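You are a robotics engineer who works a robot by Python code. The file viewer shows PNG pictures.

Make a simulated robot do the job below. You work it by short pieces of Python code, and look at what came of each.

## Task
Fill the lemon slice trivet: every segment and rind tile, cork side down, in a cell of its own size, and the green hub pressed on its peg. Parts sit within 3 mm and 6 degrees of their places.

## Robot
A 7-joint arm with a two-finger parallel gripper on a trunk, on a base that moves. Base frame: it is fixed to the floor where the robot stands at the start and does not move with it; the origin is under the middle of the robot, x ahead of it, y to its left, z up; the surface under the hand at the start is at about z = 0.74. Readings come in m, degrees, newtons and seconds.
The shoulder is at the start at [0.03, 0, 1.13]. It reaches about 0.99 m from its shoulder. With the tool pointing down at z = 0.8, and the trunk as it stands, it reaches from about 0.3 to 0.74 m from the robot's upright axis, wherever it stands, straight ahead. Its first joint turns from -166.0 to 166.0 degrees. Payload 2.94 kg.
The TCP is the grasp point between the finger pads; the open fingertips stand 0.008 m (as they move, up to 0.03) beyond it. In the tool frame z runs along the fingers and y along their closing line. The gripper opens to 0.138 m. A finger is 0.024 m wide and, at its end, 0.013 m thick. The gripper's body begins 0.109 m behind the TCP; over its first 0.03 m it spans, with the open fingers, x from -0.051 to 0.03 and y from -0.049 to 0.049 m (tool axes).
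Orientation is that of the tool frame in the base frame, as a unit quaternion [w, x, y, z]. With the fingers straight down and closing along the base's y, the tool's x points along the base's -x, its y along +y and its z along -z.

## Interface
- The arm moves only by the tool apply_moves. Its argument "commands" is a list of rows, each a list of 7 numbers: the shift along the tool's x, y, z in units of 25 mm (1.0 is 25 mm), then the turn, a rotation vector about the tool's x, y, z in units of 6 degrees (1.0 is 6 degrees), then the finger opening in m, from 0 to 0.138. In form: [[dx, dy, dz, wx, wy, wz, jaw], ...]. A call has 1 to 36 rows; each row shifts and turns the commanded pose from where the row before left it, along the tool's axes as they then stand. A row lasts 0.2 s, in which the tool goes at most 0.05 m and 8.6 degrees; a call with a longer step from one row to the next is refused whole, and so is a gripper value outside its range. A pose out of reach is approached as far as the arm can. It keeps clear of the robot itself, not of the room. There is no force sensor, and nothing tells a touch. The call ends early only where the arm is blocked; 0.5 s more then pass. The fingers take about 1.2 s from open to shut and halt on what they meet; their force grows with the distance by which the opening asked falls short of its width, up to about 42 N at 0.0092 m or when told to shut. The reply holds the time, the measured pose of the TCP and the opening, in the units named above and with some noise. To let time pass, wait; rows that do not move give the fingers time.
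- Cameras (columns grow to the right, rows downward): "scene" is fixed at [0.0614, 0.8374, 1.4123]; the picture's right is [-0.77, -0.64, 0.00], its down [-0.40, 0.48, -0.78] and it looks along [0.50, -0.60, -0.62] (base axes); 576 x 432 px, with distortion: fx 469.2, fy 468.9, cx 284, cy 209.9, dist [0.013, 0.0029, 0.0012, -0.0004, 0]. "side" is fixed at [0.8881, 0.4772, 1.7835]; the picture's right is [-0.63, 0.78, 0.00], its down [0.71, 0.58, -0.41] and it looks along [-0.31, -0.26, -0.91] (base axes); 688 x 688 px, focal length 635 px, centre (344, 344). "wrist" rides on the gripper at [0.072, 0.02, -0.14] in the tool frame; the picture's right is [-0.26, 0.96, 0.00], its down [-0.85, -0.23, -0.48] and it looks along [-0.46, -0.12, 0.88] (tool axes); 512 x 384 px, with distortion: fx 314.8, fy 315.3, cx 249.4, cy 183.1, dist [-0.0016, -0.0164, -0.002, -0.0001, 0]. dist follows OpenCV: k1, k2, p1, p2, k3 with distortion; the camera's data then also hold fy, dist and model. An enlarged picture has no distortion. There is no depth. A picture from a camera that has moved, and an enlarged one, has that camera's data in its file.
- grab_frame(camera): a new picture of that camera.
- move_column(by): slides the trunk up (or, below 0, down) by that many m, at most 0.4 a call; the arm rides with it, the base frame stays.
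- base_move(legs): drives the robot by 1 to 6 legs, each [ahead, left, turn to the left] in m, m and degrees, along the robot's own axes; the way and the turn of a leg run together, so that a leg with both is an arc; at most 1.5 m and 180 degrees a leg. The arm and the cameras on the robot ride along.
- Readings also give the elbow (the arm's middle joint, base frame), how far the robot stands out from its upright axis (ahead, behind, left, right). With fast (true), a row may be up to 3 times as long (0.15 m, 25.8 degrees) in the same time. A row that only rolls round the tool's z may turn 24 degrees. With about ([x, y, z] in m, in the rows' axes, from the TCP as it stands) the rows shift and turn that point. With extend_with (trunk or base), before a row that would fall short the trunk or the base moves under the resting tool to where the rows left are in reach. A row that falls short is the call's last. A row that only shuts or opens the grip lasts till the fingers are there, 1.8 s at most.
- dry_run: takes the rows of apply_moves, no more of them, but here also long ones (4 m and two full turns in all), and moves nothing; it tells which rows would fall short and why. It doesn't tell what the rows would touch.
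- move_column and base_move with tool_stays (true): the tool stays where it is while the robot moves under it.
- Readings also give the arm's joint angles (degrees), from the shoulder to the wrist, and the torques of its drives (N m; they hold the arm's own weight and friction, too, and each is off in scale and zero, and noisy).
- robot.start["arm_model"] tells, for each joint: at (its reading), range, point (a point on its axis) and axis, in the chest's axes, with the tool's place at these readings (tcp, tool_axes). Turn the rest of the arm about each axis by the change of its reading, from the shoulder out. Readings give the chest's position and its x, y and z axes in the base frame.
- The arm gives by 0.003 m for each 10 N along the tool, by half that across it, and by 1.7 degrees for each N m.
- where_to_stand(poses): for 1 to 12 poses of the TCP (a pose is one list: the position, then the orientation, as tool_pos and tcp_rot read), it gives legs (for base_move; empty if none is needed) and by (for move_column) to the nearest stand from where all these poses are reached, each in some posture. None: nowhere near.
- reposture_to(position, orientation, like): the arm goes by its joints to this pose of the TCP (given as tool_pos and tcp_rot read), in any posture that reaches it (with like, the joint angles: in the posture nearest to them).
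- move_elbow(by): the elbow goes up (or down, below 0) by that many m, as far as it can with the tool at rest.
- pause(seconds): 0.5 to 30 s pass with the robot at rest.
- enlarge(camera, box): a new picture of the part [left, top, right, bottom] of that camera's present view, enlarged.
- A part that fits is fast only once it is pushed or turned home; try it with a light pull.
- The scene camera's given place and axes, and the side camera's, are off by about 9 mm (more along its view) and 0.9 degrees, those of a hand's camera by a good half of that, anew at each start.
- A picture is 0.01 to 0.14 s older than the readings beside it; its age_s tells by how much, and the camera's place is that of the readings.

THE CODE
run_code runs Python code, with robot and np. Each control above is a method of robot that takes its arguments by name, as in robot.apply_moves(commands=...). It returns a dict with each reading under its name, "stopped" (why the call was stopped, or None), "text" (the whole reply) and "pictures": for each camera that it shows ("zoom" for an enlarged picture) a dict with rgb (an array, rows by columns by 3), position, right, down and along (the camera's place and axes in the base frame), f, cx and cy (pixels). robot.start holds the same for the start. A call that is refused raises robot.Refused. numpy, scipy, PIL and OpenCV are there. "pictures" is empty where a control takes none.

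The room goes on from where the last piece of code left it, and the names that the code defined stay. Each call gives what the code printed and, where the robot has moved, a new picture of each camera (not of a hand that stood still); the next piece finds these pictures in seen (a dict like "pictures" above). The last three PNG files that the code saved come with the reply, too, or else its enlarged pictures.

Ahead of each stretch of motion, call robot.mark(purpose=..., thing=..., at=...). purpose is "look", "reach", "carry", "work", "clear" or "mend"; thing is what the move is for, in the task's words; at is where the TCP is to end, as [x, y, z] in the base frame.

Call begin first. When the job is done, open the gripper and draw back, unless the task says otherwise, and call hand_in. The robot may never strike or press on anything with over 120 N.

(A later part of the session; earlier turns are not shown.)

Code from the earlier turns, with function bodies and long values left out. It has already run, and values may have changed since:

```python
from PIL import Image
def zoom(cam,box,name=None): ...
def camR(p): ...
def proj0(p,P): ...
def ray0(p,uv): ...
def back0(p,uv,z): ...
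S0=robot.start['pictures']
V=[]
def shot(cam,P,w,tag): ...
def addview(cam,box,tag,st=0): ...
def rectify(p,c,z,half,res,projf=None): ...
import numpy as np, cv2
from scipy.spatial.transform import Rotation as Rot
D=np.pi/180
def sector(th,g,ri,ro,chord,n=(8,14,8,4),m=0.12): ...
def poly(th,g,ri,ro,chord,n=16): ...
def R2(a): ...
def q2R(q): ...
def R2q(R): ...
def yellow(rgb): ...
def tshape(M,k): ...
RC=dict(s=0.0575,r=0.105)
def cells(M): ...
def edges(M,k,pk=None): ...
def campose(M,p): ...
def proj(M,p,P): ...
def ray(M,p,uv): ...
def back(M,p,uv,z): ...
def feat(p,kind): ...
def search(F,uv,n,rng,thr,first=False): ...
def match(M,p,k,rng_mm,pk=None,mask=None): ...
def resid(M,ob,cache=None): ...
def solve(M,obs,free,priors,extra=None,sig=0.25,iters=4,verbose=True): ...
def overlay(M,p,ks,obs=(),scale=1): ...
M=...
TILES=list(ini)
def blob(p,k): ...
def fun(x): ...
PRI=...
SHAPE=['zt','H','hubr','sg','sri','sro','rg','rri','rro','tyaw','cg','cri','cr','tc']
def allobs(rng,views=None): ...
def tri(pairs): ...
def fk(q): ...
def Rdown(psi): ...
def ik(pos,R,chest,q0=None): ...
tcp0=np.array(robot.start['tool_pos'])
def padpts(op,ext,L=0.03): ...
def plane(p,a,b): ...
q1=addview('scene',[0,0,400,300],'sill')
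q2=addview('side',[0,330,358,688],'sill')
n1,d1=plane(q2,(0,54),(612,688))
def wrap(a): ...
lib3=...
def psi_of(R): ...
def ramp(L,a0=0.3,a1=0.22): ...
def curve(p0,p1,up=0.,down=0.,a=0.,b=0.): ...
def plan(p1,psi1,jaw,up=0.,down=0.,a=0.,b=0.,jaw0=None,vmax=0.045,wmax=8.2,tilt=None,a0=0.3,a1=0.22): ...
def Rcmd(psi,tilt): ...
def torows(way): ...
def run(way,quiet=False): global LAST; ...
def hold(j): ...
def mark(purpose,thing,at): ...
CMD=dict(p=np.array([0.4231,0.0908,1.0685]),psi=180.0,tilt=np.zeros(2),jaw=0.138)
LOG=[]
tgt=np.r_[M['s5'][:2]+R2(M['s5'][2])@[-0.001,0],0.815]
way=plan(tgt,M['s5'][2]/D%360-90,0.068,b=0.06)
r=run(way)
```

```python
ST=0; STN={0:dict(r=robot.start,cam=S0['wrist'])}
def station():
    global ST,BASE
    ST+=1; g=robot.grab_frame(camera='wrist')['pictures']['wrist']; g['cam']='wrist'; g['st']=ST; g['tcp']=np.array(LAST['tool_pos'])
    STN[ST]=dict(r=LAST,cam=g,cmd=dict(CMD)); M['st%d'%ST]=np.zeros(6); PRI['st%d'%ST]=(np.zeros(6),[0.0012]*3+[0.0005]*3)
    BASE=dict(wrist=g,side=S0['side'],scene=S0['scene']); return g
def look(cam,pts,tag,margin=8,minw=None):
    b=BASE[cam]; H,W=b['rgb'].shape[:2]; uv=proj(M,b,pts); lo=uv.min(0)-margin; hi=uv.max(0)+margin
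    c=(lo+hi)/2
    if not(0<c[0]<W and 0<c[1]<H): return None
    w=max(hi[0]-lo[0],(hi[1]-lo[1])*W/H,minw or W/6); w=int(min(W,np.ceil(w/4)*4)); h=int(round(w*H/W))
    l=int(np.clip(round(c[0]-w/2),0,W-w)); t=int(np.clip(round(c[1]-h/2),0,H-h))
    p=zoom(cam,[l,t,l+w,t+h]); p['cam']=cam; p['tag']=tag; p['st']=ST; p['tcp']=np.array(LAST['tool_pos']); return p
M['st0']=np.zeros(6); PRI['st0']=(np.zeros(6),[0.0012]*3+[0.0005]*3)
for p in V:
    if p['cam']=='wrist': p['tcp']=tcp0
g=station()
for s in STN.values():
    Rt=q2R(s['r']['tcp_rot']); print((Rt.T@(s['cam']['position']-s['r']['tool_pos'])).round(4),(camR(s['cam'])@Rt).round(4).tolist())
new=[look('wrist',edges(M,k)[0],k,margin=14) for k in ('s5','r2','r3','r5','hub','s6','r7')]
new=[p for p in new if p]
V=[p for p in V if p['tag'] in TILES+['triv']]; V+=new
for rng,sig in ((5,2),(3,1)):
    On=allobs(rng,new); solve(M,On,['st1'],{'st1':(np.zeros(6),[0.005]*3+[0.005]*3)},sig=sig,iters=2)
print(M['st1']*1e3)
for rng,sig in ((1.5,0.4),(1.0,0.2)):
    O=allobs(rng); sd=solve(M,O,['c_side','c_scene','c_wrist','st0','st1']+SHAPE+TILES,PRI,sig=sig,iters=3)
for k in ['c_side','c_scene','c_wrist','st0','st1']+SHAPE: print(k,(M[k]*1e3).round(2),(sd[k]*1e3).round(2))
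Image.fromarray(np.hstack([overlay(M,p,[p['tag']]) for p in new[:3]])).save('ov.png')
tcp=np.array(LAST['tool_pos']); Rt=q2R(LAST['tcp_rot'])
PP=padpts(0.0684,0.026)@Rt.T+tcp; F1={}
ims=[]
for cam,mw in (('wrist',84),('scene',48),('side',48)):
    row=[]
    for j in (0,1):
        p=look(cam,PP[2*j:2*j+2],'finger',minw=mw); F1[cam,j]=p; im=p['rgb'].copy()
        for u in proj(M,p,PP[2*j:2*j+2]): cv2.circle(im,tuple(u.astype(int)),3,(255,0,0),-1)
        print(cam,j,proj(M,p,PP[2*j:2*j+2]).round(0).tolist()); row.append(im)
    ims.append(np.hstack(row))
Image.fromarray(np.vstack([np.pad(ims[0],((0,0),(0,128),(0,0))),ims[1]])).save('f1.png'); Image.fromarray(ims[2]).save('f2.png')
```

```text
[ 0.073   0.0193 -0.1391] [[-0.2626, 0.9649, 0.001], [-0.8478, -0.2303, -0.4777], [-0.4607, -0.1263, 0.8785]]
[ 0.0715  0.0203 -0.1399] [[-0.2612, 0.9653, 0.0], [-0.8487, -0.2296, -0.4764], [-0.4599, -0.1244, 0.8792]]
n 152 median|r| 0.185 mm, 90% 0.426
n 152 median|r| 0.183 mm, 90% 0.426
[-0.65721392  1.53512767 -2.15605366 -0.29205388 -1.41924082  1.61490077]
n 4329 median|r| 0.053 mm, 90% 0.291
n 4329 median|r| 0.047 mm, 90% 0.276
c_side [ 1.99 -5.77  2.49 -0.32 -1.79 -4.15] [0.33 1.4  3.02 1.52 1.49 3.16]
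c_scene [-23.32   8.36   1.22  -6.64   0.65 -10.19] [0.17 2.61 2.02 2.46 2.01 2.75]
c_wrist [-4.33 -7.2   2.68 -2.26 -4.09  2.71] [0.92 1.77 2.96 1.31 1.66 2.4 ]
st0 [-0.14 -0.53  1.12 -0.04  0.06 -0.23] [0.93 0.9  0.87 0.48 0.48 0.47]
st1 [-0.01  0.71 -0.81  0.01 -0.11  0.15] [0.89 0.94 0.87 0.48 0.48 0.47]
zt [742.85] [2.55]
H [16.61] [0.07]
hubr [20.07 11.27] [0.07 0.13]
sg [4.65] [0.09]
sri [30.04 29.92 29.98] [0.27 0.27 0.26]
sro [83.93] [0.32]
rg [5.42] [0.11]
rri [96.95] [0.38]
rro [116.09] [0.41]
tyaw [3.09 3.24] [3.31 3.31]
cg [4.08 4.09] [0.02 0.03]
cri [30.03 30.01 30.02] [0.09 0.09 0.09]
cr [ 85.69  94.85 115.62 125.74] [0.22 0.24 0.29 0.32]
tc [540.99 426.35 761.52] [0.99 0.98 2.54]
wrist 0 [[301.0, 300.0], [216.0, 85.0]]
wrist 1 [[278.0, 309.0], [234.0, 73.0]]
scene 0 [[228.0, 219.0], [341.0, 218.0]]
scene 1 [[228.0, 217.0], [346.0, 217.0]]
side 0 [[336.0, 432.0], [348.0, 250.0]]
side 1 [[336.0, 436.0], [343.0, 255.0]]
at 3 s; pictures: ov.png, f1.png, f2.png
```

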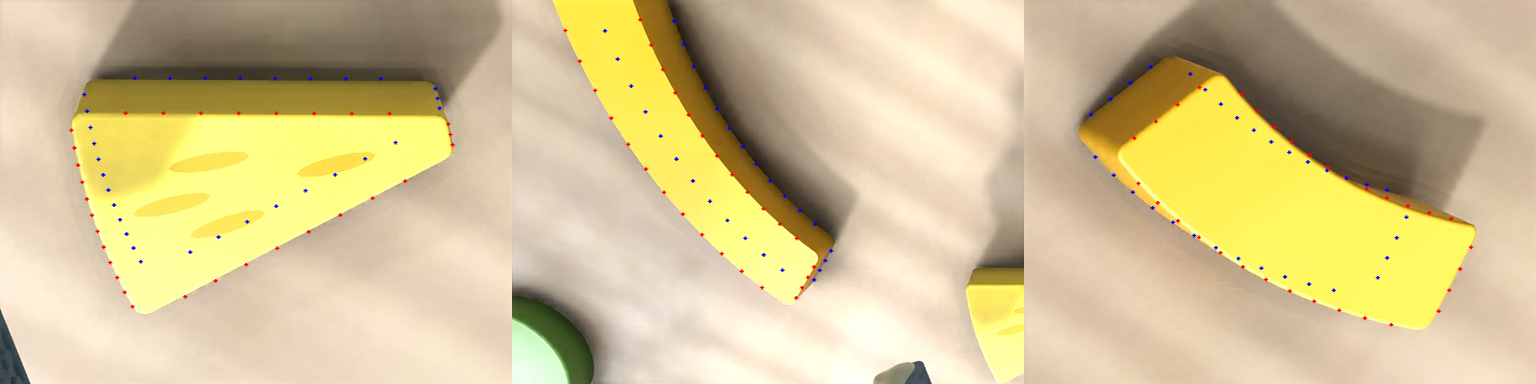

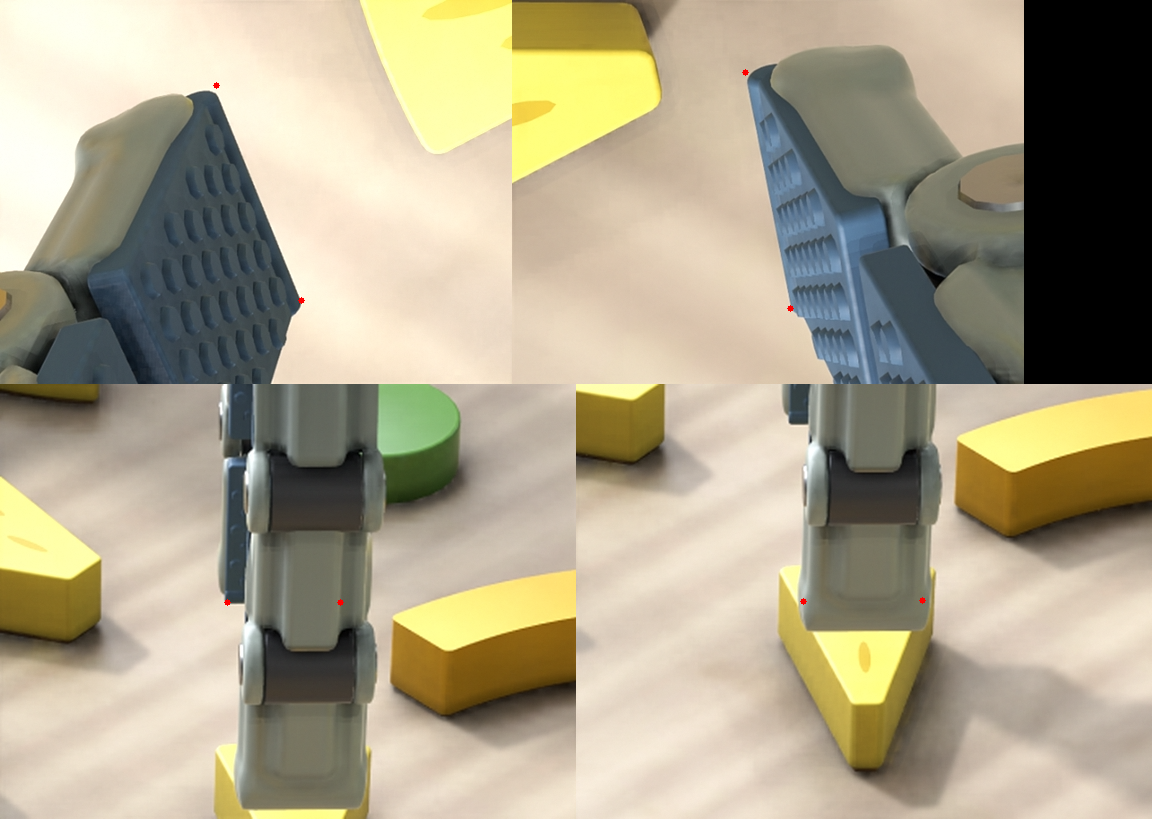

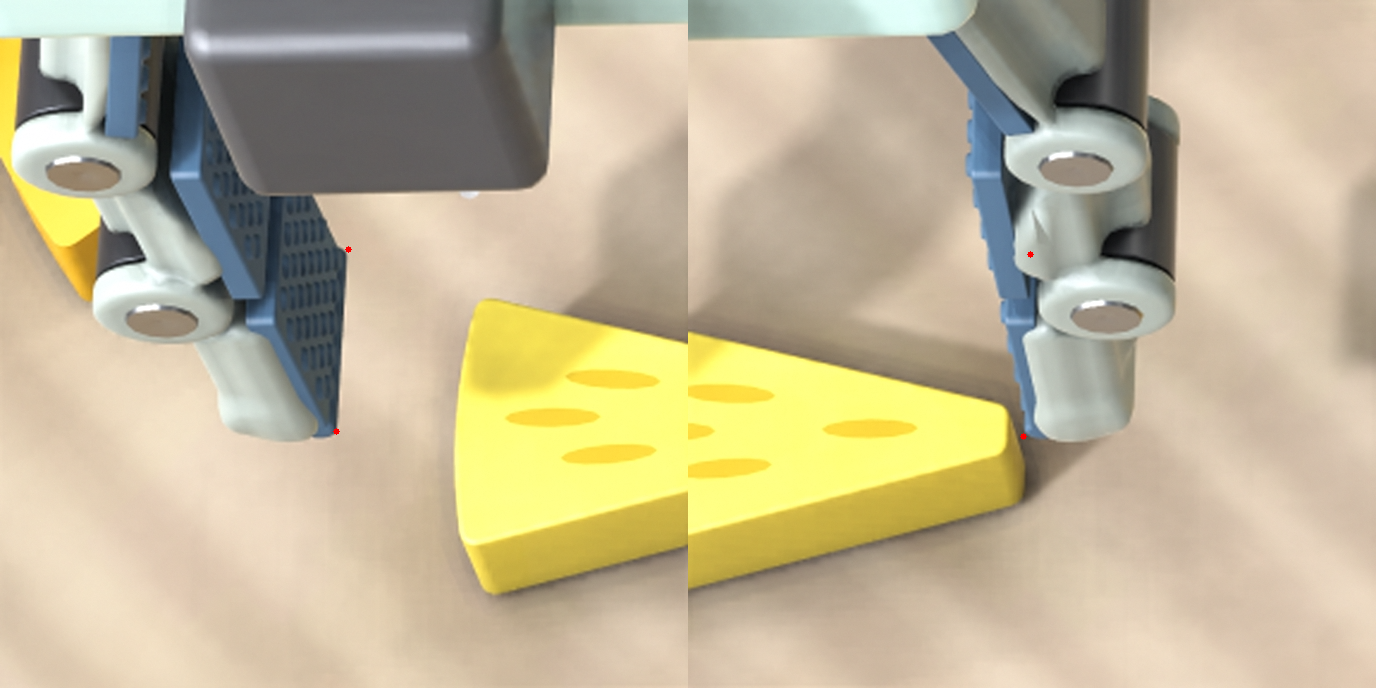

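```python
def handeye():
    o=[];Rs=[]
    for s in STN.values():
        Rt=q2R(s['r']['tcp_rot']); o.append(Rt.T@(s['cam']['position']-s['r']['tool_pos'])); Rs.append(camR(s['cam'])@Rt)
    return np.mean(o,0),Rot.from_matrix(np.array(Rs)).mean().as_matrix()
HE_T=np.array([0.0722,0.0197,-0.1398]); HE_R=handeye()[1]
def toolpose(st):
    p=STN[st]['cam']; R=camR(p); C=p['position']; s=M['st%d'%st]; Q=Rot.from_rotvec(s[:3]).as_matrix(); piv=p.get('tcp',C)
    R=R@Q.T; C=piv+Q@(C-piv)+s[3:]; Rt=R.T@HE_R
    return C-Rt@HE_T,Rt
def ext(op): return 0.030-(0.1-np.sqrt(0.01-(op/2-0.0064)**2))
tp,Rt=toolpose(ST); print(tp,psi_of(Rt),CMD)
def grasp_target(k,depth,side=0.):
    x=M[k]
    if k=='hub': return np.r_[x[:2],M['zt'][0]+M['hubr'][1]-depth+ext(0.04)],0.04
    th,g_,ri,ro,ch=tshape(M,k)
    if not ch: ri=np.sqrt(ri*ri-0.012**2)
    return np.r_[x[:2]+R2(x[2])@[(ri+ro)/2-RC[k[0]],side],M['zt'][0]+M['H'][0]-depth+ext(ro-ri)],ro-ri
gt,wd=grasp_target('s5',0.006); print(gt,wd)
tgt=CMD['p']+gt-tp; psi=CMD['psi']+wrap(M['s5'][2]/D-90-psi_of(Rt))
mark('reach','narrow segment',gt)
way=plan(tgt,psi,0.068,vmax=0.02,a0=0.5,a1=0.35); way.append(way[-1][:3]+(0.049,))
r=run(way)
```

```text
[0.65340907 0.05302439 0.8153336 ] 220.34485170991704 {'p': array([0.65177006, 0.05139991, 0.815     ]), 'psi': np.float64(220.3645790733292), 'tilt': array([0., 0.]), 'jaw': 0.068}
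[0.65077466 0.05129422 0.78132923] 0.05389297059799947
t 4.8 rows 5 pos [0.6506, 0.0502, 0.7807] err mm [ 1.5  0.5 -0.3] deg [-0.07 -0.15  0.  ] open 0.0545 q [-2.1, 63.7, 4.6, 68.1, -5.6, 48.3, -32.5] chest [0.0002, 0.0013, 1.1295]
at 5 s; pictures: scene, wrist, side
```

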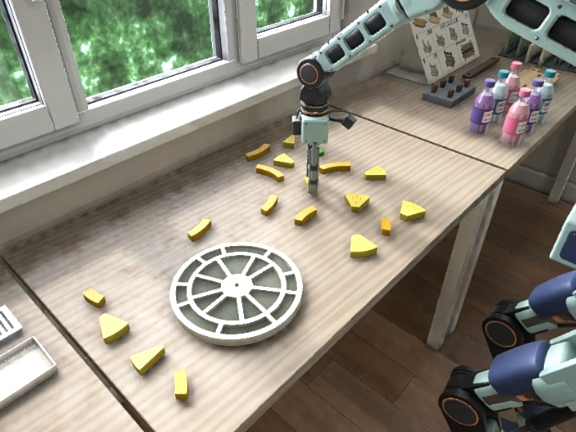

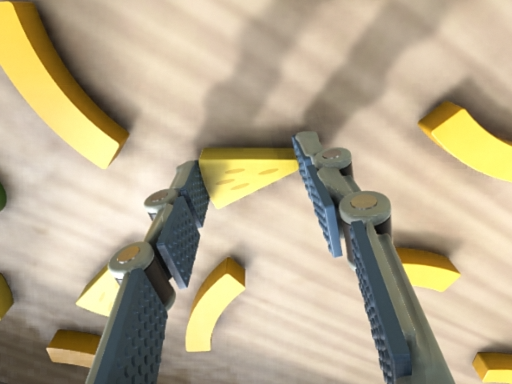

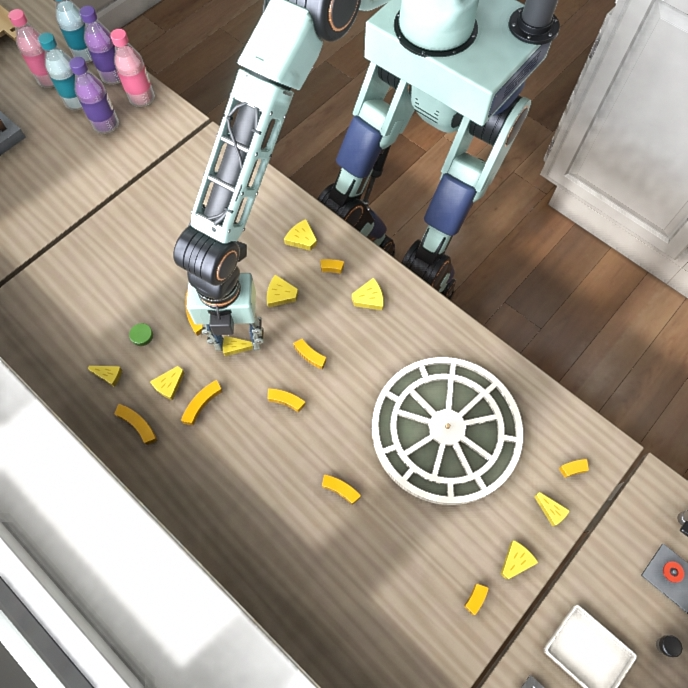

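```python
lib4=r'''
_edges0=globals().get('_edges0',edges)
def edges(M,k,pk=None):
    if pk is None or len(M[pk])==3: return _edges0(M,k,pk)
    x=M[pk]   # x, y, yaw, z of foot, tilt about x, tilt about y
    if k=='hub':
        a=np.arange(36)*10*D; n=np.c_[np.cos(a),np.sin(a)]; p=n*M['hubr'][0]; H=M['hubr'][1]
    else:
        p,n=sector(*tshape(M,k),n=(10,14,8,3) if k[0]=='s' else (4,16,4,4),m=0.12 if k[0]=='s' else 0.15); R=R2(x[2])
        p=(p-[RC[k[0]],0])@R.T; n=n@R.T; H=M['H'][0]
    m=len(p); Q=Rot.from_rotvec([x[4],x[5],0]).as_matrix()
    P=np.vstack([np.c_[p,np.full(m,H)],np.c_[p,np.zeros(m)]])@Q.T+[x[0],x[1],x[3]]
    return P,np.vstack([n,n]),np.r_[np.zeros(m),np.ones(m)]
def occl(p,tp,Rt,op,pad=0.0012):
    """mask: True where the hand does not hide the point"""
    e=ext(op); h=op/2
    boxes=[([-0.0125,h,e-0.028],[0.0125,h+0.013,e]),([-0.0125,-h-0.013,e-0.028],[0.0125,-h,e]),
           ([-0.015,h,e-0.085],[0.015,h+0.02,e-0.026]),([-0.015,-h-0.02,e-0.085],[0.015,-h,e-0.026])]
    if p['cam']!='wrist': boxes+=[([-0.052,-0.052,-0.21],[0.032,0.052,-0.105]),([0.05,0,-0.18],[0.105,0.045,-0.13]),([-0.015,-h-0.02,-0.11],[0.015,h+0.02,-0.05])]
    C=(campose(M,p)[1]-tp)@Rt
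    def f(P,uv):
        o=(P-tp)@Rt; d=C-o; ok=np.ones(len(P),bool)
        for lo,hi in boxes:
            t0=(np.array(lo)-pad-o)/d; t1=(np.array(hi)+pad-o)/d
            a=np.minimum(t0,t1).max(1); b=np.maximum(t0,t1).min(1); ok&=~((a<b)&(b>0)&(a<1))
        return ok
    return f
def notyellow(p,mm=2.0):
    if '_ym' not in p:
        d=np.linalg.norm(campose(M,p)[1]-M['tc']); r=int(max(3,mm*1e-3*p['f']/d))
        f=p['rgb'].astype(float); m=((feat(p,'y')>60)|(feat(p,'g')>60)).astype(np.uint8)
        m=cv2.morphologyEx(m,cv2.MORPH_OPEN,np.ones((3,3)))
        p['_ym']=cv2.dilate(m,cv2.getStructuringElement(cv2.MORPH_ELLIPSE,(2*r+1,2*r+1)))>0
    H,W=p['rgb'].shape[:2]
    def f(P,uv):
        ii=np.clip(uv.astype(int),0,[W-1,H-1]); return ~p['_ym'][ii[:,1],ii[:,0]]
    return f
def both(*fs): return lambda P,uv: np.logical_and.reduce([f(P,uv) for f in fs])
KEPT=[]
def gather(items,rng,op):
    tp,Rt=toolpose(ST); O=[]
    for p,k,pk in items:
        m=occl(p,tp,Rt,op)
        if k=='triv': m=both(m,notyellow(p))
        o=match(M,p,k,rng,pk,m)
        if o: O.append(o)
    return O
def show(items,O,name='ov.png',cols=3):
    ims=[];done=[]
    for p,k,pk in items:
        if any(p is q for q in done): continue
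        done.append(p); im=p['rgb'].copy()
        for o in O:
            if o['p'] is p:
                P=edges(M,o['k'],o['pk'])[0][o['idx']]
                for u,r in zip(proj(M,p,P)-0.5,resid(M,o)):
                    cv2.circle(im,tuple((u*16).astype(int)),26,((0,0,255) if o['k']=='triv' else (255,0,0)) if abs(r)<0.5 else (255,0,255),-1,cv2.LINE_AA,4)
        s=384/im.shape[0]; ims.append(cv2.resize(im,None,fx=s,fy=s,interpolation=cv2.INTER_AREA)[:384])
    rows=[np.hstack(ims[i:i+cols]) for i in range(0,len(ims),cols)]; w=max(r.shape[1] for r in rows)
    Image.fromarray(np.vstack([np.pad(r,((0,0),(0,w-r.shape[1]),(0,0))) for r in rows])).save(name)
def stfit(items,op,rngs=((4,1.5),(2,0.6),(1,0.2)),free=(),pri={}):
    sk='st%d'%ST
    for rng,sig in rngs:
        O=gather(items,rng,op); sd=solve(M,O,[sk]+list(free),{**PRI,sk:(np.zeros(6),[0.002]*3+[0.001]*3),**pri},sig=sig,iters=3,verbose=False)
    return O,sd
def rep(O): return [(o['p']['cam'][:2],o['k'],len(o['idx']),round(float(np.median(abs(resid(M,o)))),2)) for o in O]
def inhand(pk):
    tp,Rt=toolpose(ST); x=M[pk]; Q=Rot.from_rotvec([x[4],x[5],0]).as_matrix()@Rot.from_rotvec([0,0,x[2]]).as_matrix()
    return Rt.T@(np.array([x[0],x[1],x[3]])-tp),Rt.T@Q
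def from_hand(ih):
    tp,Rt=toolpose(ST); p=tp+Rt@ih[0]; Q=Rt@ih[1]; z=Q[:,2]
    return np.array([p[0],p[1],np.arctan2(Q[1,0],Q[0,0]),p[2],-z[1],z[0]])
'''
open('lib4.py','w').write(lib4); exec(lib4)
g=station(); op=LAST['opening']
M['held']=np.r_[M['s5'],M['zt'][0],0,0]
items=[(look('wrist',edges(M,k)[0],k,margin=14),k,None) for k in ('r2','r3','r5','r7')]
items=[i for i in items if i[0]]
items+=[(look(c,edges(M,'s5')[0],'s5',margin=14 if c=='wrist' else 4),'s5','held') for c in ('wrist','scene','side')]
O,sd=stfit(items,op,free=['held'],pri={'held':(M['held'].copy(),[0.002,0.002,0.03,0.002,0.02,0.02])})
print(rep(O)); print(M['st2']*1e3,(M['held']-np.r_[M['s5'],M['zt'][0],0,0])*1e3,sd['held']*1e3)
KEPT+=[o for o in O if o['pk'] is None]
tp,Rt=toolpose(ST); print((tp-CMD['p'])*1e3,psi_of(Rt)-CMD['psi']); IH=inhand('held'); print(IH)
show(items,O)
```

```text
[('wr', 'r2', 25, 0.15), ('wr', 'r3', 27, 0.14), ('wr', 'r5', 27, 0.13), ('wr', 's5', 21, 0.05), ('sc', 's5', 6, 0.08), ('si', 's5', 12, 0.02)]
[ 1.15571069  1.71924802  1.15800716 -1.38923102  0.69265866  1.47401368] [ 0.24259442 -0.30901683 -2.02697969 -0.04070273 -0.24247516  2.21272121] [ 0.11328377  0.16073762  3.28229174  0.13721645 12.26629886  8.7753634 ]
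[-0.37844147  0.81046016 -0.4196605 ] 0.009400121192584265
(array([-0.00204897, -0.00155191,  0.03777031]), array([[ 0.00253649, -0.99999508, -0.0018434 ],
       [-0.99999411, -0.00253222, -0.00231611],
       [ 0.00231143,  0.00184926, -0.99999562]]))
at 5 s; pictures: ov.png
```

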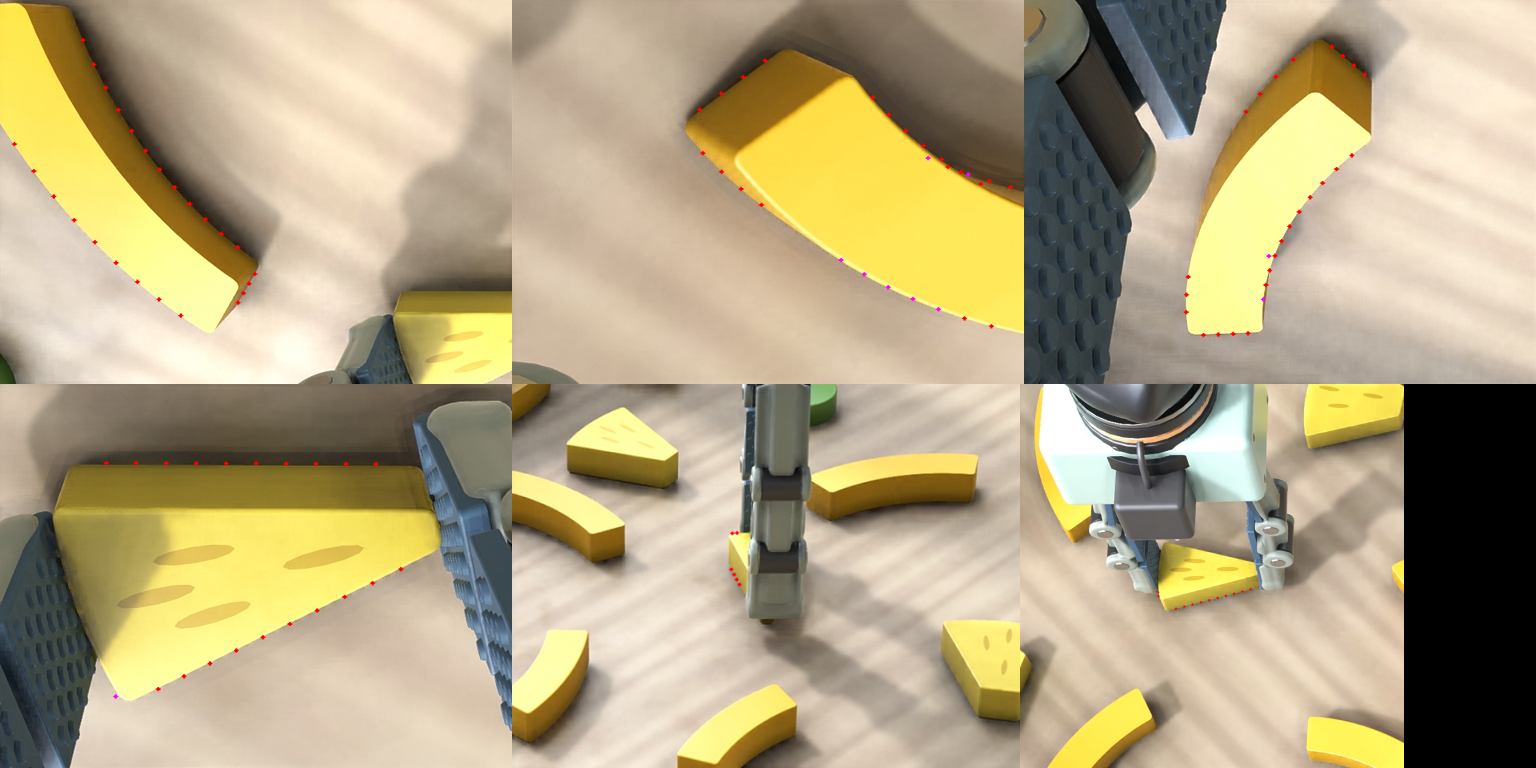

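```python
def cell_target(ci):
    typ,th,a,sh=cells(M)[ci]
    if typ=='s': d=(M['cri'].mean()+M['cr'][0]-M['sri'].mean()-M['sro'][0])/2
    else: d=(M['cr'][1]+M['cr'][2]-M['rri'][0]-M['rro'][0])/2
    return M['tc'][:2]+R2(a)@[RC[typ]+d,0],a
def tool_for(ih,xy,yaw,zfoot,psi_near):
    """tool position and heading that put the held part there"""
    yaw_in=np.arctan2((Rdown(0)@ih[1])[1,0],(Rdown(0)@ih[1])[0,0])/D
    psi=psi_near+wrap(yaw/D-yaw_in-psi_near)
    return np.r_[xy,zfoot]-Rdown(psi)@ih[0],psi
xy,a=cell_target(4)
tgt,psi=tool_for(IH,xy,a,M['tc'][2]+0.005,186)
off=np.array([0.0007,0.0008,-0.0002])
print(tgt,psi)
mark('carry','narrow segment',tgt-[0,0,0.0127])
way=plan(tgt-off,psi,0.049,up=0.02,down=0.012,a=0.05,b=0.04)
print(robot.dry_run(commands=torows(way))['text'])
r=run(way)
```

```text
[0.54506253 0.36960991 0.8042916 ] 186.32258748858436
every row is in reach
t 7.7 rows 13 pos [0.5449, 0.3685, 0.8029] err mm [ 0.5 -0.3 -1.6] deg [ 0.01 -0.11  0.1 ] open 0.0545 q [-37.2, 62.9, -2.8, 65.0, 3.1, 52.0, 27.6] chest [0.0002, 0.0013, 1.1295]
at 8 s; pictures: scene, wrist, side
```

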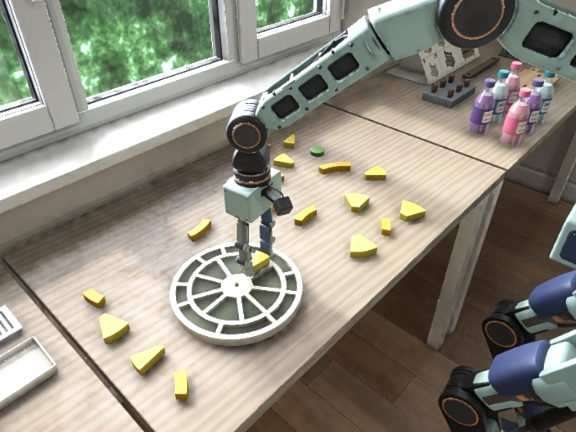

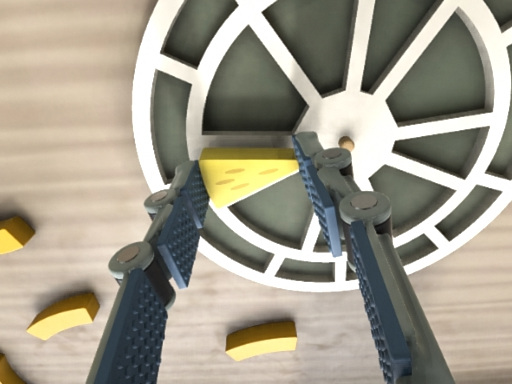

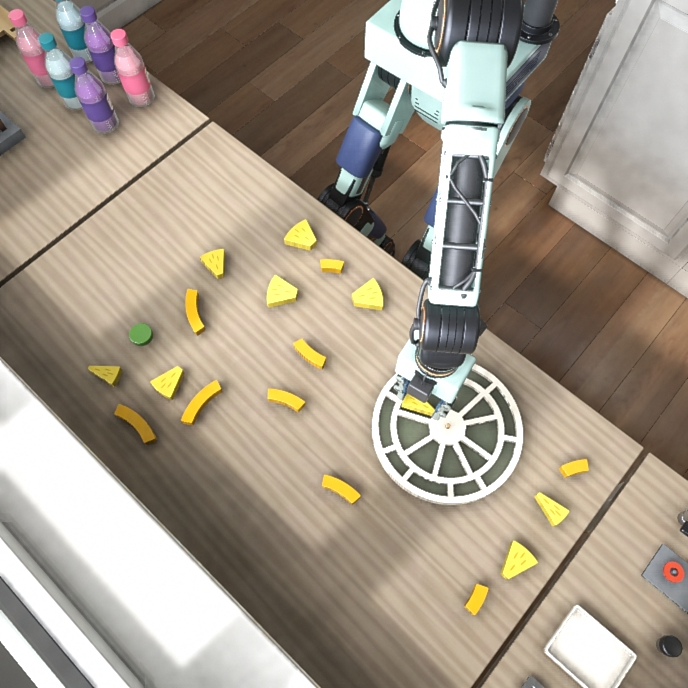

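```python
lib5=r'''
def resid(M,ob,cache=None):
    key=(ob['k'],ob['pk'])
    if cache is not None and key in cache: P=cache[key]
    else:
        P=edges(M,ob['k'],ob['pk'])[0]
        if cache is not None: cache[key]=P
    r=((proj(M,ob['p'],P[ob['idx']])-ob['q'])*ob['n']).sum(1)*ob['sc']
    if ob['k']=='triv': return r+M['bias'][0]*ob['sc']
    if '_bv' not in ob:
        v=campose(M,ob['p'])[1]-P[ob['idx']]; vz=v[:,2]/np.linalg.norm(v,axis=1); f=abs(ob['face']); ob['_bv']=(vz+f)/np.hypot(vz,f)-1
    return r-np.where(ob['K']==0,M['bias'][1],M['bias'][2])*ob['_bv']+M['bias'][3]*ob['sc']+M['bias'][4]*(ob['K']==1)
def hover_items(k,pk='held'):
    Ph=edges(M,k,pk)[0]; c=Ph.mean(0)
    it=[(look(cam,Ph,k,margin=14 if cam=='wrist' else 4),k,pk) for cam in ('wrist','scene','side')]
    it+=[(p,'triv',None) for p,_,_ in it if p]
    it.append((look('wrist',np.r_[M['tc'][:2]*0.6+c[:2]*0.4,M['tc'][2]],'triv',minw=400),'triv',None))
    return [i for i in it if i[0]]
'''
open('lib5.py','w').write(lib5); exec(lib5)
M['bias']=np.array([0.,0.6,0.6,0.,0.]); PRI['bias']=(M['bias'].copy(),[0.5,0.5,0.5,0.7,0.15])
for k in list(PRI):
    if k.startswith('st'): PRI[k]=(np.zeros(6),[0.0012]*3+[0.0007]*3)
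g=station(); op=LAST['opening']; M['held']=from_hand(IH)
items=hover_items('s5')
O,sd=stfit([i for i in items if i[1]=='triv'],op); print(rep(O),M['st3']*1e3)
O0=allobs(1.0); KEPT+=O
ALLST=lambda:['st%d'%i for i in range(ST+1)]
sd=solve(M,O0+KEPT,['c_side','c_scene','c_wrist','bias']+ALLST()+SHAPE+TILES,PRI,sig=0.15,iters=5)
for k in ['c_side','c_scene','c_wrist']+ALLST()+SHAPE: print(k,(M[k]*1e3).round(2),(sd[k]*1e3).round(2))
print(M['bias'],sd['bias'])
M['held']=from_hand(IH); h0=M['held'].copy()
O,sd=stfit(items,op,free=['held'],pri={'held':(h0,[0.002,0.002,0.03,0.002,0.02,0.02])},rngs=((2.5,1.0),(1.5,0.4),(1,0.2)))
print(rep(O)); print((M['held']-h0)*1e3,sd['held']*1e3)
xy,a=cell_target(4); print('err',(M['held'][:2]-xy)*1e3,wrap((M['held'][2]-a)/D),'height',(M['held'][3]-M['tc'][2])*1e3,'tilt',M['held'][4:]/D)
print(inhand('held')[0]); tp,Rt=toolpose(ST); print((tp-CMD['p'])*1e3,psi_of(Rt)-CMD['psi'])
show(items,O,cols=2)
```

```text
[('wr', 'triv', 11, 0.05), ('sc', 'triv', 134, 0.03), ('si', 'triv', 107, 0.02), ('wr', 'triv', 210, 0.05)] [-0.765008   -0.71015378  0.3287186  -2.3633403  -0.57208119  0.83932262]
n 4870 median|r| 0.039 mm, 90% 0.236
c_side [ 2.41 -7.93 -1.37 -3.27 -1.91 -7.19] [0.25 0.85 1.79 1.06 1.45 2.74]
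c_scene [-23.02   5.22  -1.62 -10.16   0.28 -12.5 ] [0.13 1.55 1.2  1.92 2.02 2.53]
c_wrist [-4.47 -5.44 -0.92 -2.41 -4.61  1.63] [0.68 1.17 1.81 1.21 1.52 2.32]
st0 [-0.1  -0.67  0.89  0.46  0.09 -0.19] [0.74 0.69 0.64 0.58 0.56 0.49]
st1 [-0.36  0.16 -1.17  0.77 -0.47 -0.83] [0.75 0.78 0.65 0.48 0.48 0.33]
st2 [ 0.51  1.83  0.36 -0.68  0.37  0.51] [1.11 0.81 0.74 0.48 0.48 0.35]
st3 [-0.89 -0.84  0.02 -0.35 -0.05  0.18] [0.82 0.8  0.7  0.46 0.45 0.33]
zt [741.66] [2.5]
H [16.77] [0.14]
hubr [20.06 11.46] [0.06 0.16]
sg [4.61] [0.07]
sri [29.9  29.79 29.79] [0.22 0.22 0.21]
sro [83.85] [0.25]
rg [5.5] [0.08]
rri [97.4] [0.29]
rro [116.5] [0.31]
tyaw [-1.2  -1.08] [1.96 1.96]
cg [4.04 4.04] [0.02 0.03]
cri [30.07 30.05 30.05] [0.07 0.07 0.07]
cr [ 86.02  95.1  116.04 126.07] [0.15 0.17 0.21 0.23]
tc [542.44 426.74 761.  ] [1.08 1.09 2.49]
[ 0.16302469  0.08056495  1.1753032   0.88589577 -0.18734318] [0.05346915 0.20405021 0.21231786 0.09013872 0.03532605]
[('wr', 's5', 21, 0.11), ('sc', 's5', 12, 0.11), ('si', 's5', 12, 0.04), ('wr', 'triv', 11, 0.03), ('sc', 'triv', 134, 0.04), ('si', 'triv', 105, 0.02), ('wr', 'triv', 210, 0.03)]
[ -0.4413268   -0.30472752  -1.2743885   -0.88911197  -0.92237944
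 -17.54092935] [ 0.07659139  0.14738288  3.40793817  0.14344339  7.20628894 11.1821811 ]
err [-2.97292374 -0.23842671] 0.25991373177419064 height 3.8815400416242207 tilt [ 0.03201614 -0.97740546]
[-0.00150586 -0.00180907  0.03872632]
[-0.56894905  0.98640523 -0.88726499] 0.11442697428583415
at 8 s; pictures: ov.png
```

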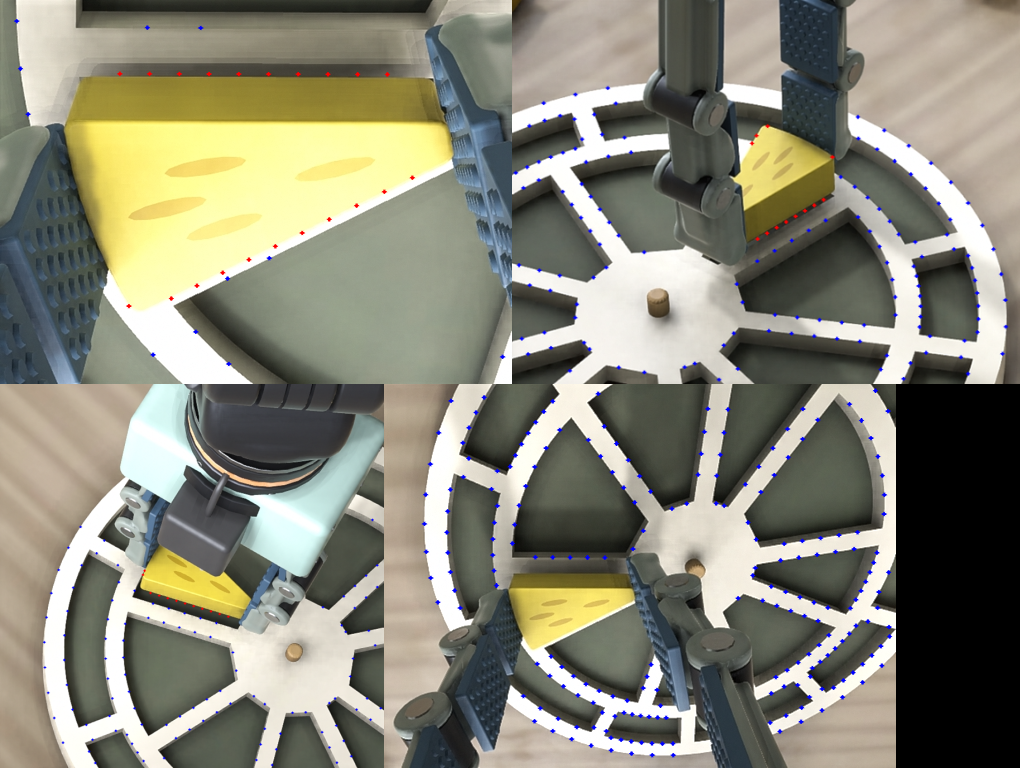

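```python
def feat(p,kind):
    key='_g'+kind
    if key not in p:
        f=p['rgb'].astype(np.float32)
        if kind=='w': F=f[...,2]*0.5+f[...,1]*0.25+f[...,0]*0.25
        elif kind=='y': F=(0.5*(f[...,0]+f[...,1])-f[...,2])
        elif kind=='g': F=(f[...,1]-0.5*(f[...,0]+f[...,2]))*1.6
        p[key]=cv2.GaussianBlur(F,(0,0),0.8)
    return p[key]
def rematch(o,rng=1.0):
    keep=set(o['idx'].tolist())
    return match(M,o['p'],o['k'],rng,o['pk'],lambda P,uv: np.array([i in keep for i in range(len(P))])) or o
for i in range(2):
    O0=allobs(1.0); KEPT=[rematch(o) for o in KEPT]
    sd=solve(M,O0+KEPT,['c_side','c_scene','c_wrist','bias']+ALLST()+SHAPE+TILES,PRI,sig=0.15,iters=4)
for k in ['c_side','c_scene','c_wrist']+ALLST()+SHAPE: print(k,(M[k]*1e3).round(2),(sd[k]*1e3).round(2))
print(M['bias'],sd['bias'])
for cam in ('side','scene','wrist'):
    r_=np.concatenate([resid(M,o) for o in O0+KEPT if o['p']['cam']==cam and o['k']!='triv']); print(cam,np.percentile(r_,[10,25,50,75,90]).round(2))
tp,Rt=toolpose(ST)
M['held']=from_hand(IH); h0=M['held'].copy()
O,sd=stfit(items,op,free=['held'],pri={'held':(h0,[0.002,0.002,0.03,0.002,0.01,0.01])},rngs=((2.5,1.0),(1.5,0.4),(1,0.2)))
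print(rep(O)); print((M['held']-h0)*1e3,sd['held']*1e3)
xy,a=cell_target(4); print('err',(M['held'][:2]-xy)*1e3,wrap((M['held'][2]-a)/D),'height',(M['held'][3]-M['tc'][2])*1e3,'tilt',M['held'][4:]/D)
print(inhand('held')[0]); tp,Rt=toolpose(ST); print((tp-CMD['p'])*1e3,psi_of(Rt)-CMD['psi'])
```

```text
n 4869 median|r| 0.037 mm, 90% 0.168
n 4869 median|r| 0.037 mm, 90% 0.184
c_side [ 2.73 -7.71 -1.25 -3.13 -2.3  -6.99] [0.24 0.85 1.79 1.05 1.44 2.74]
c_scene [-23.25   5.41  -1.67  -9.81   0.65 -12.3 ] [0.12 1.55 1.19 1.92 2.02 2.53]
c_wrist [-3.74 -5.61 -0.56 -2.61 -4.92  1.78] [0.67 1.17 1.8  1.21 1.52 2.32]
st0 [-0.04 -0.41  0.55  0.41  0.11 -0.22] [0.73 0.69 0.63 0.58 0.56 0.49]
st1 [-0.05 -0.09 -1.04  0.74 -0.46 -0.83] [0.75 0.76 0.65 0.48 0.48 0.33]
st2 [ 0.55  1.39  0.82 -0.63  0.32  0.57] [1.1  0.79 0.73 0.48 0.48 0.35]
st3 [-0.83 -0.37 -0.19 -0.33 -0.04  0.16] [0.81 0.8  0.7  0.46 0.45 0.33]
zt [742.15] [2.5]
H [16.34] [0.14]
hubr [20.22 11.12] [0.06 0.16]
sg [4.85] [0.07]
sri [30.59 30.46 30.44] [0.21 0.21 0.21]
sro [84.46] [0.24]
rg [5.4] [0.08]
rri [97.22] [0.26]
rro [116.33] [0.29]
tyaw [-1.   -0.91] [1.96 1.96]
cg [4.03 4.04] [0.02 0.03]
cri [30.07 30.05 30.05] [0.07 0.07 0.07]
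cr [ 86.02  95.1  116.04 126.08] [0.15 0.17 0.21 0.23]
tc [542.35 426.59 760.76] [1.07 1.09 2.49]
[ 0.16610738  0.3633506   0.10811818  0.34562457 -0.18341638] [0.0531552  0.192232   0.20425837 0.08441866 0.03277337]
side [-0.18 -0.07 -0.02  0.04  0.09]
scene [-0.21 -0.05  0.03  0.11  0.23]
wrist [-0.27 -0.1  -0.01  0.1   0.26]
[('wr', 's5', 21, 0.03), ('sc', 's5', 12, 0.11), ('si', 's5', 12, 0.02), ('wr', 'triv', 11, 0.01), ('sc', 'triv', 134, 0.04), ('si', 'triv', 105, 0.02), ('wr', 'triv', 209, 0.03)]
[-0.80682162  0.22302572 -3.0289128  -0.2073651   0.46897405 -5.99414128] [0.06564266 0.14102151 3.23236935 0.12873166 5.90178963 7.79904873]
err [-3.1891969  -0.17983375] 0.1357763887885426 height 4.78469270701154 tilt [ 0.11521224 -0.28898335]
[-0.00123084 -0.00125161  0.03803728]
[-0.58221102  0.99872325 -0.91561661] 0.08885419379649306
at 8 s; pictures: none, as the robot has not moved
```

```python
def err_to(ci,pk='held'):
    xy,a=cell_target(ci); x=M[pk]
    return x[:2]-xy, wrap((x[2]-a)/D), x[3]-M['tc'][2]
def measure_hover(k,ci,tiltsd=0.01,name='ov.png',keep=True):
    global IH,O,items
    g=station(); op=LAST['opening']; M['held']=from_hand(IH)
    items=hover_items(k)
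    Ot,sd=stfit([i for i in items if i[1]=='triv' and i[0]['cam']=='wrist'],op)
    Of=gather([i for i in items if i[1]=='triv' and i[0]['cam']!='wrist'],1.5,op)
    tc0=M['tc'].copy(); ty0=M['tyaw'].copy()
    solve(M,Of,['tc','tyaw'],{'tc':(tc0,[0.002,0.002,1e-6]),'tyaw':(ty0,0.01)},sig=0.2,verbose=False)
    dt=(M['tc']-tc0)*1e3; dy=(M['tyaw']-ty0)/D
    if np.linalg.norm(dt)<0.25 and abs(dy).max()<0.2: M['tc'][:]=tc0; M['tyaw'][:]=ty0
    else: print('TRIVET MOVED',dt.round(2),dy.round(2)); keep=False
    Ot,sd=stfit([i for i in items if i[1]=='triv' and i[0]['cam']=='wrist'],op,rngs=((1.5,0.4),(1,0.2)))
    M['held']=from_hand(IH); h0=M['held'].copy()
    O,sd=stfit(items,op,free=['held'],pri={'held':(h0,[0.002,0.002,0.03,0.001,tiltsd,tiltsd])},rngs=((3,1.0),(1.5,0.4),(1,0.2)))
    if keep: KEPT.extend([o for o in O if o['k']=='triv' and o['p']['cam']=='wrist'])
    IH=inhand('held'); tp,Rt=toolpose(ST)
    print(rep(O)); print('sd',(sd['held']*[1e3,1e3,1/D,1e3,1/D,1/D]).round(2),'inhand',(IH[0]*1e3).round(2),'tool-cmd',((tp-CMD['p'])*1e3).round(2),round(wrap(psi_of(Rt)-CMD['psi']),2))
    if ci is not None:
        e,ey,h=err_to(ci); print('ERR mm',(e*1e3).round(2),'yaw',round(ey,2),'height',round(h*1e3,2),'tilt',(M['held'][4:]/D).round(2))
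    show(items,O,name,cols=2)
IH=inhand('held')
e,ey,h=err_to(4)
tgt=CMD['p']+np.r_[-e,0.0012-h]
run([(CMD['p']+np.r_[-e*0.7,-0.001],CMD['psi']-ey,CMD['tilt'],0.049),(tgt,CMD['psi']-ey,CMD['tilt'],0.049)])
measure_hover('s5',4)
```

```text
t 8.4 rows 2 pos [0.5475, 0.3684, 0.8008] err mm [-0.1 -0.6 -0.1] deg [ 0.01 -0.11  0.24] open 0.0545 q [-36.9, 63.7, -2.7, 63.9, 3.1, 52.4, 27.4] chest [0.0002, 0.0014, 1.1295]
[('wr', 's5', 22, 0.11), ('sc', 's5', 14, 0.15), ('si', 's5', 12, 0.03), ('wr', 'triv', 18, 0.03), ('sc', 'triv', 140, 0.04), ('si', 'triv', 101, 0.02), ('wr', 'triv', 210, 0.04)]
sd [0.07 0.14 0.19 0.13 0.33 0.45] inhand [-1.22 -1.3  38.03] tool-cmd [-0.15  0.61 -0.81] 0.27
ERR mm [ 0.41 -0.4 ] yaw 0.23 height 1.31 tilt [ 0.14 -0.61]
at 8 s; pictures: scene, wrist, side, ov.png
```

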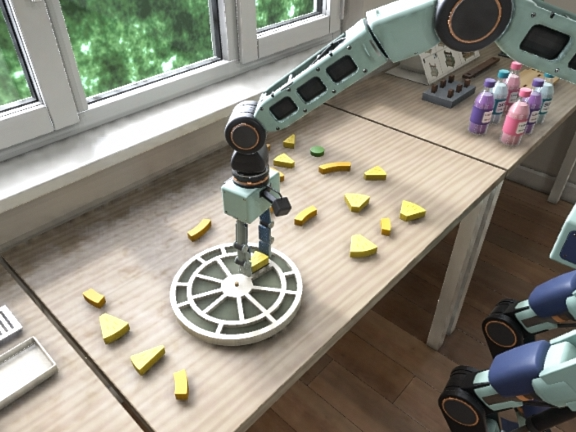

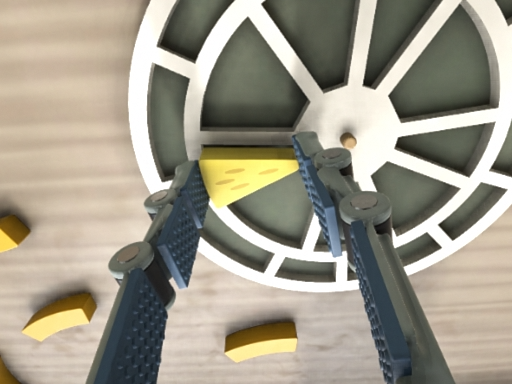

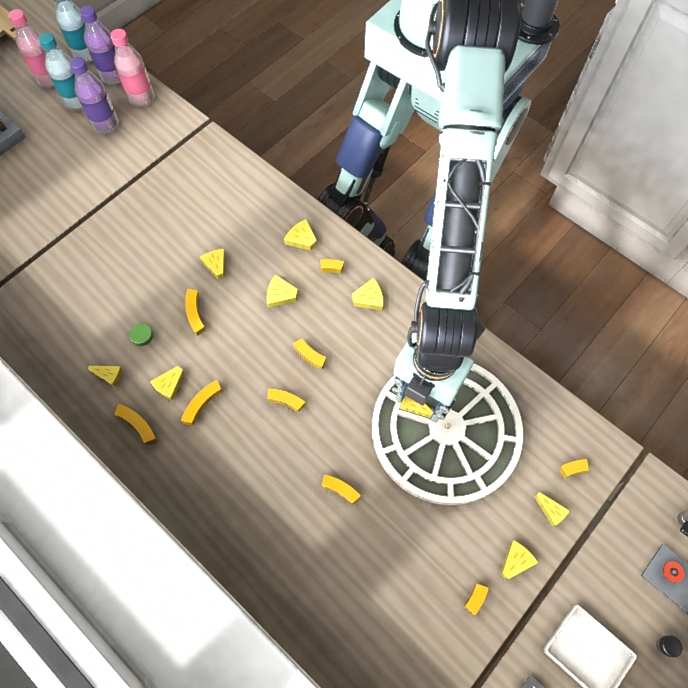

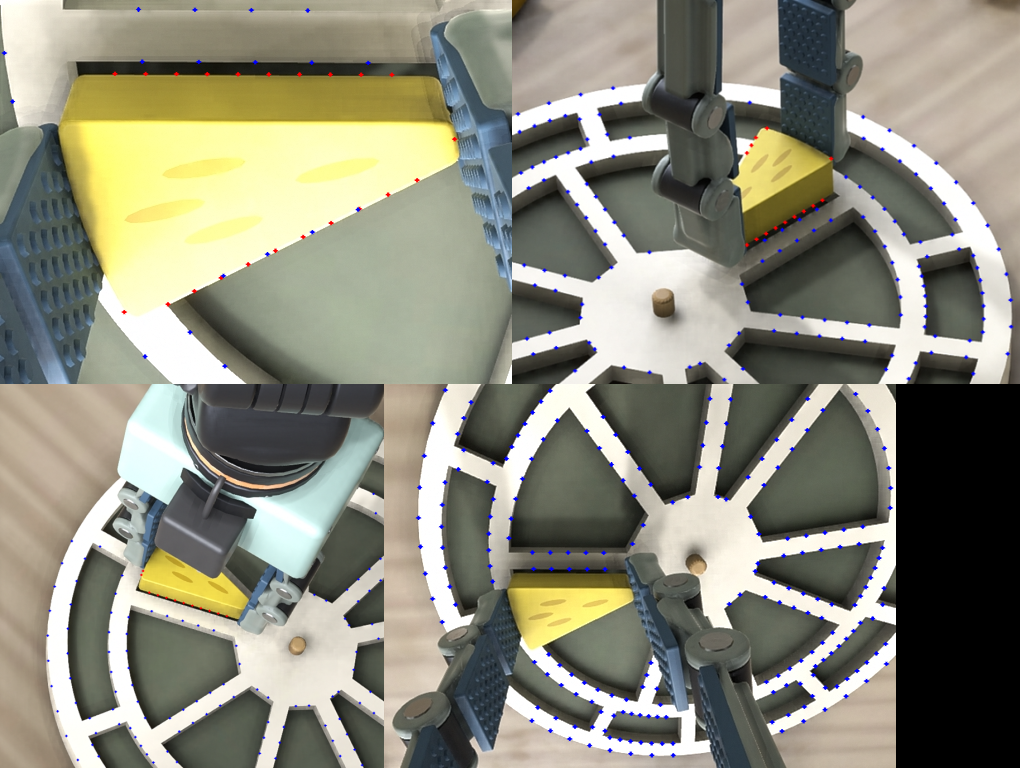

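```python
DEPTH=0.0077
e,ey,h=err_to(4)
tgt=CMD['p']+np.r_[-e*0.8,-(h+DEPTH-0.0003)]
run(plan(tgt,CMD['psi']-ey*0.5,0.049,vmax=0.004,a0=0.8,a1=0.6))
measure_hover('s5',4)
```

```text
t 9.6 rows 4 pos [0.5472, 0.3687, 0.792] err mm [-0.  -0.6 -0.2] deg [ 0.23 -0.1  -0.23] open 0.0545 q [-36.9, 64.4, -2.8, 64.1, 3.2, 51.5, 27.7] chest [0.0002, 0.0013, 1.1295]
[('wr', 's5', 11, 0.02), ('sc', 's5', 5, 0.03), ('si', 's5', 11, 0.06), ('wr', 'triv', 11, 0.03), ('sc', 'triv', 148, 0.05), ('si', 'triv', 102, 0.02), ('wr', 'triv', 203, 0.04)]
sd [0.08 0.15 0.21 0.15 0.39 0.47] inhand [-0.77 -0.79 37.28] tool-cmd [-0.83 -0.64 -0.28] -0.08
ERR mm [-1.06 -0.84] yaw -0.25 height -6.13 tilt [ 0.75 -0.44]
at 10 s; pictures: scene, wrist, side, ov.png
```

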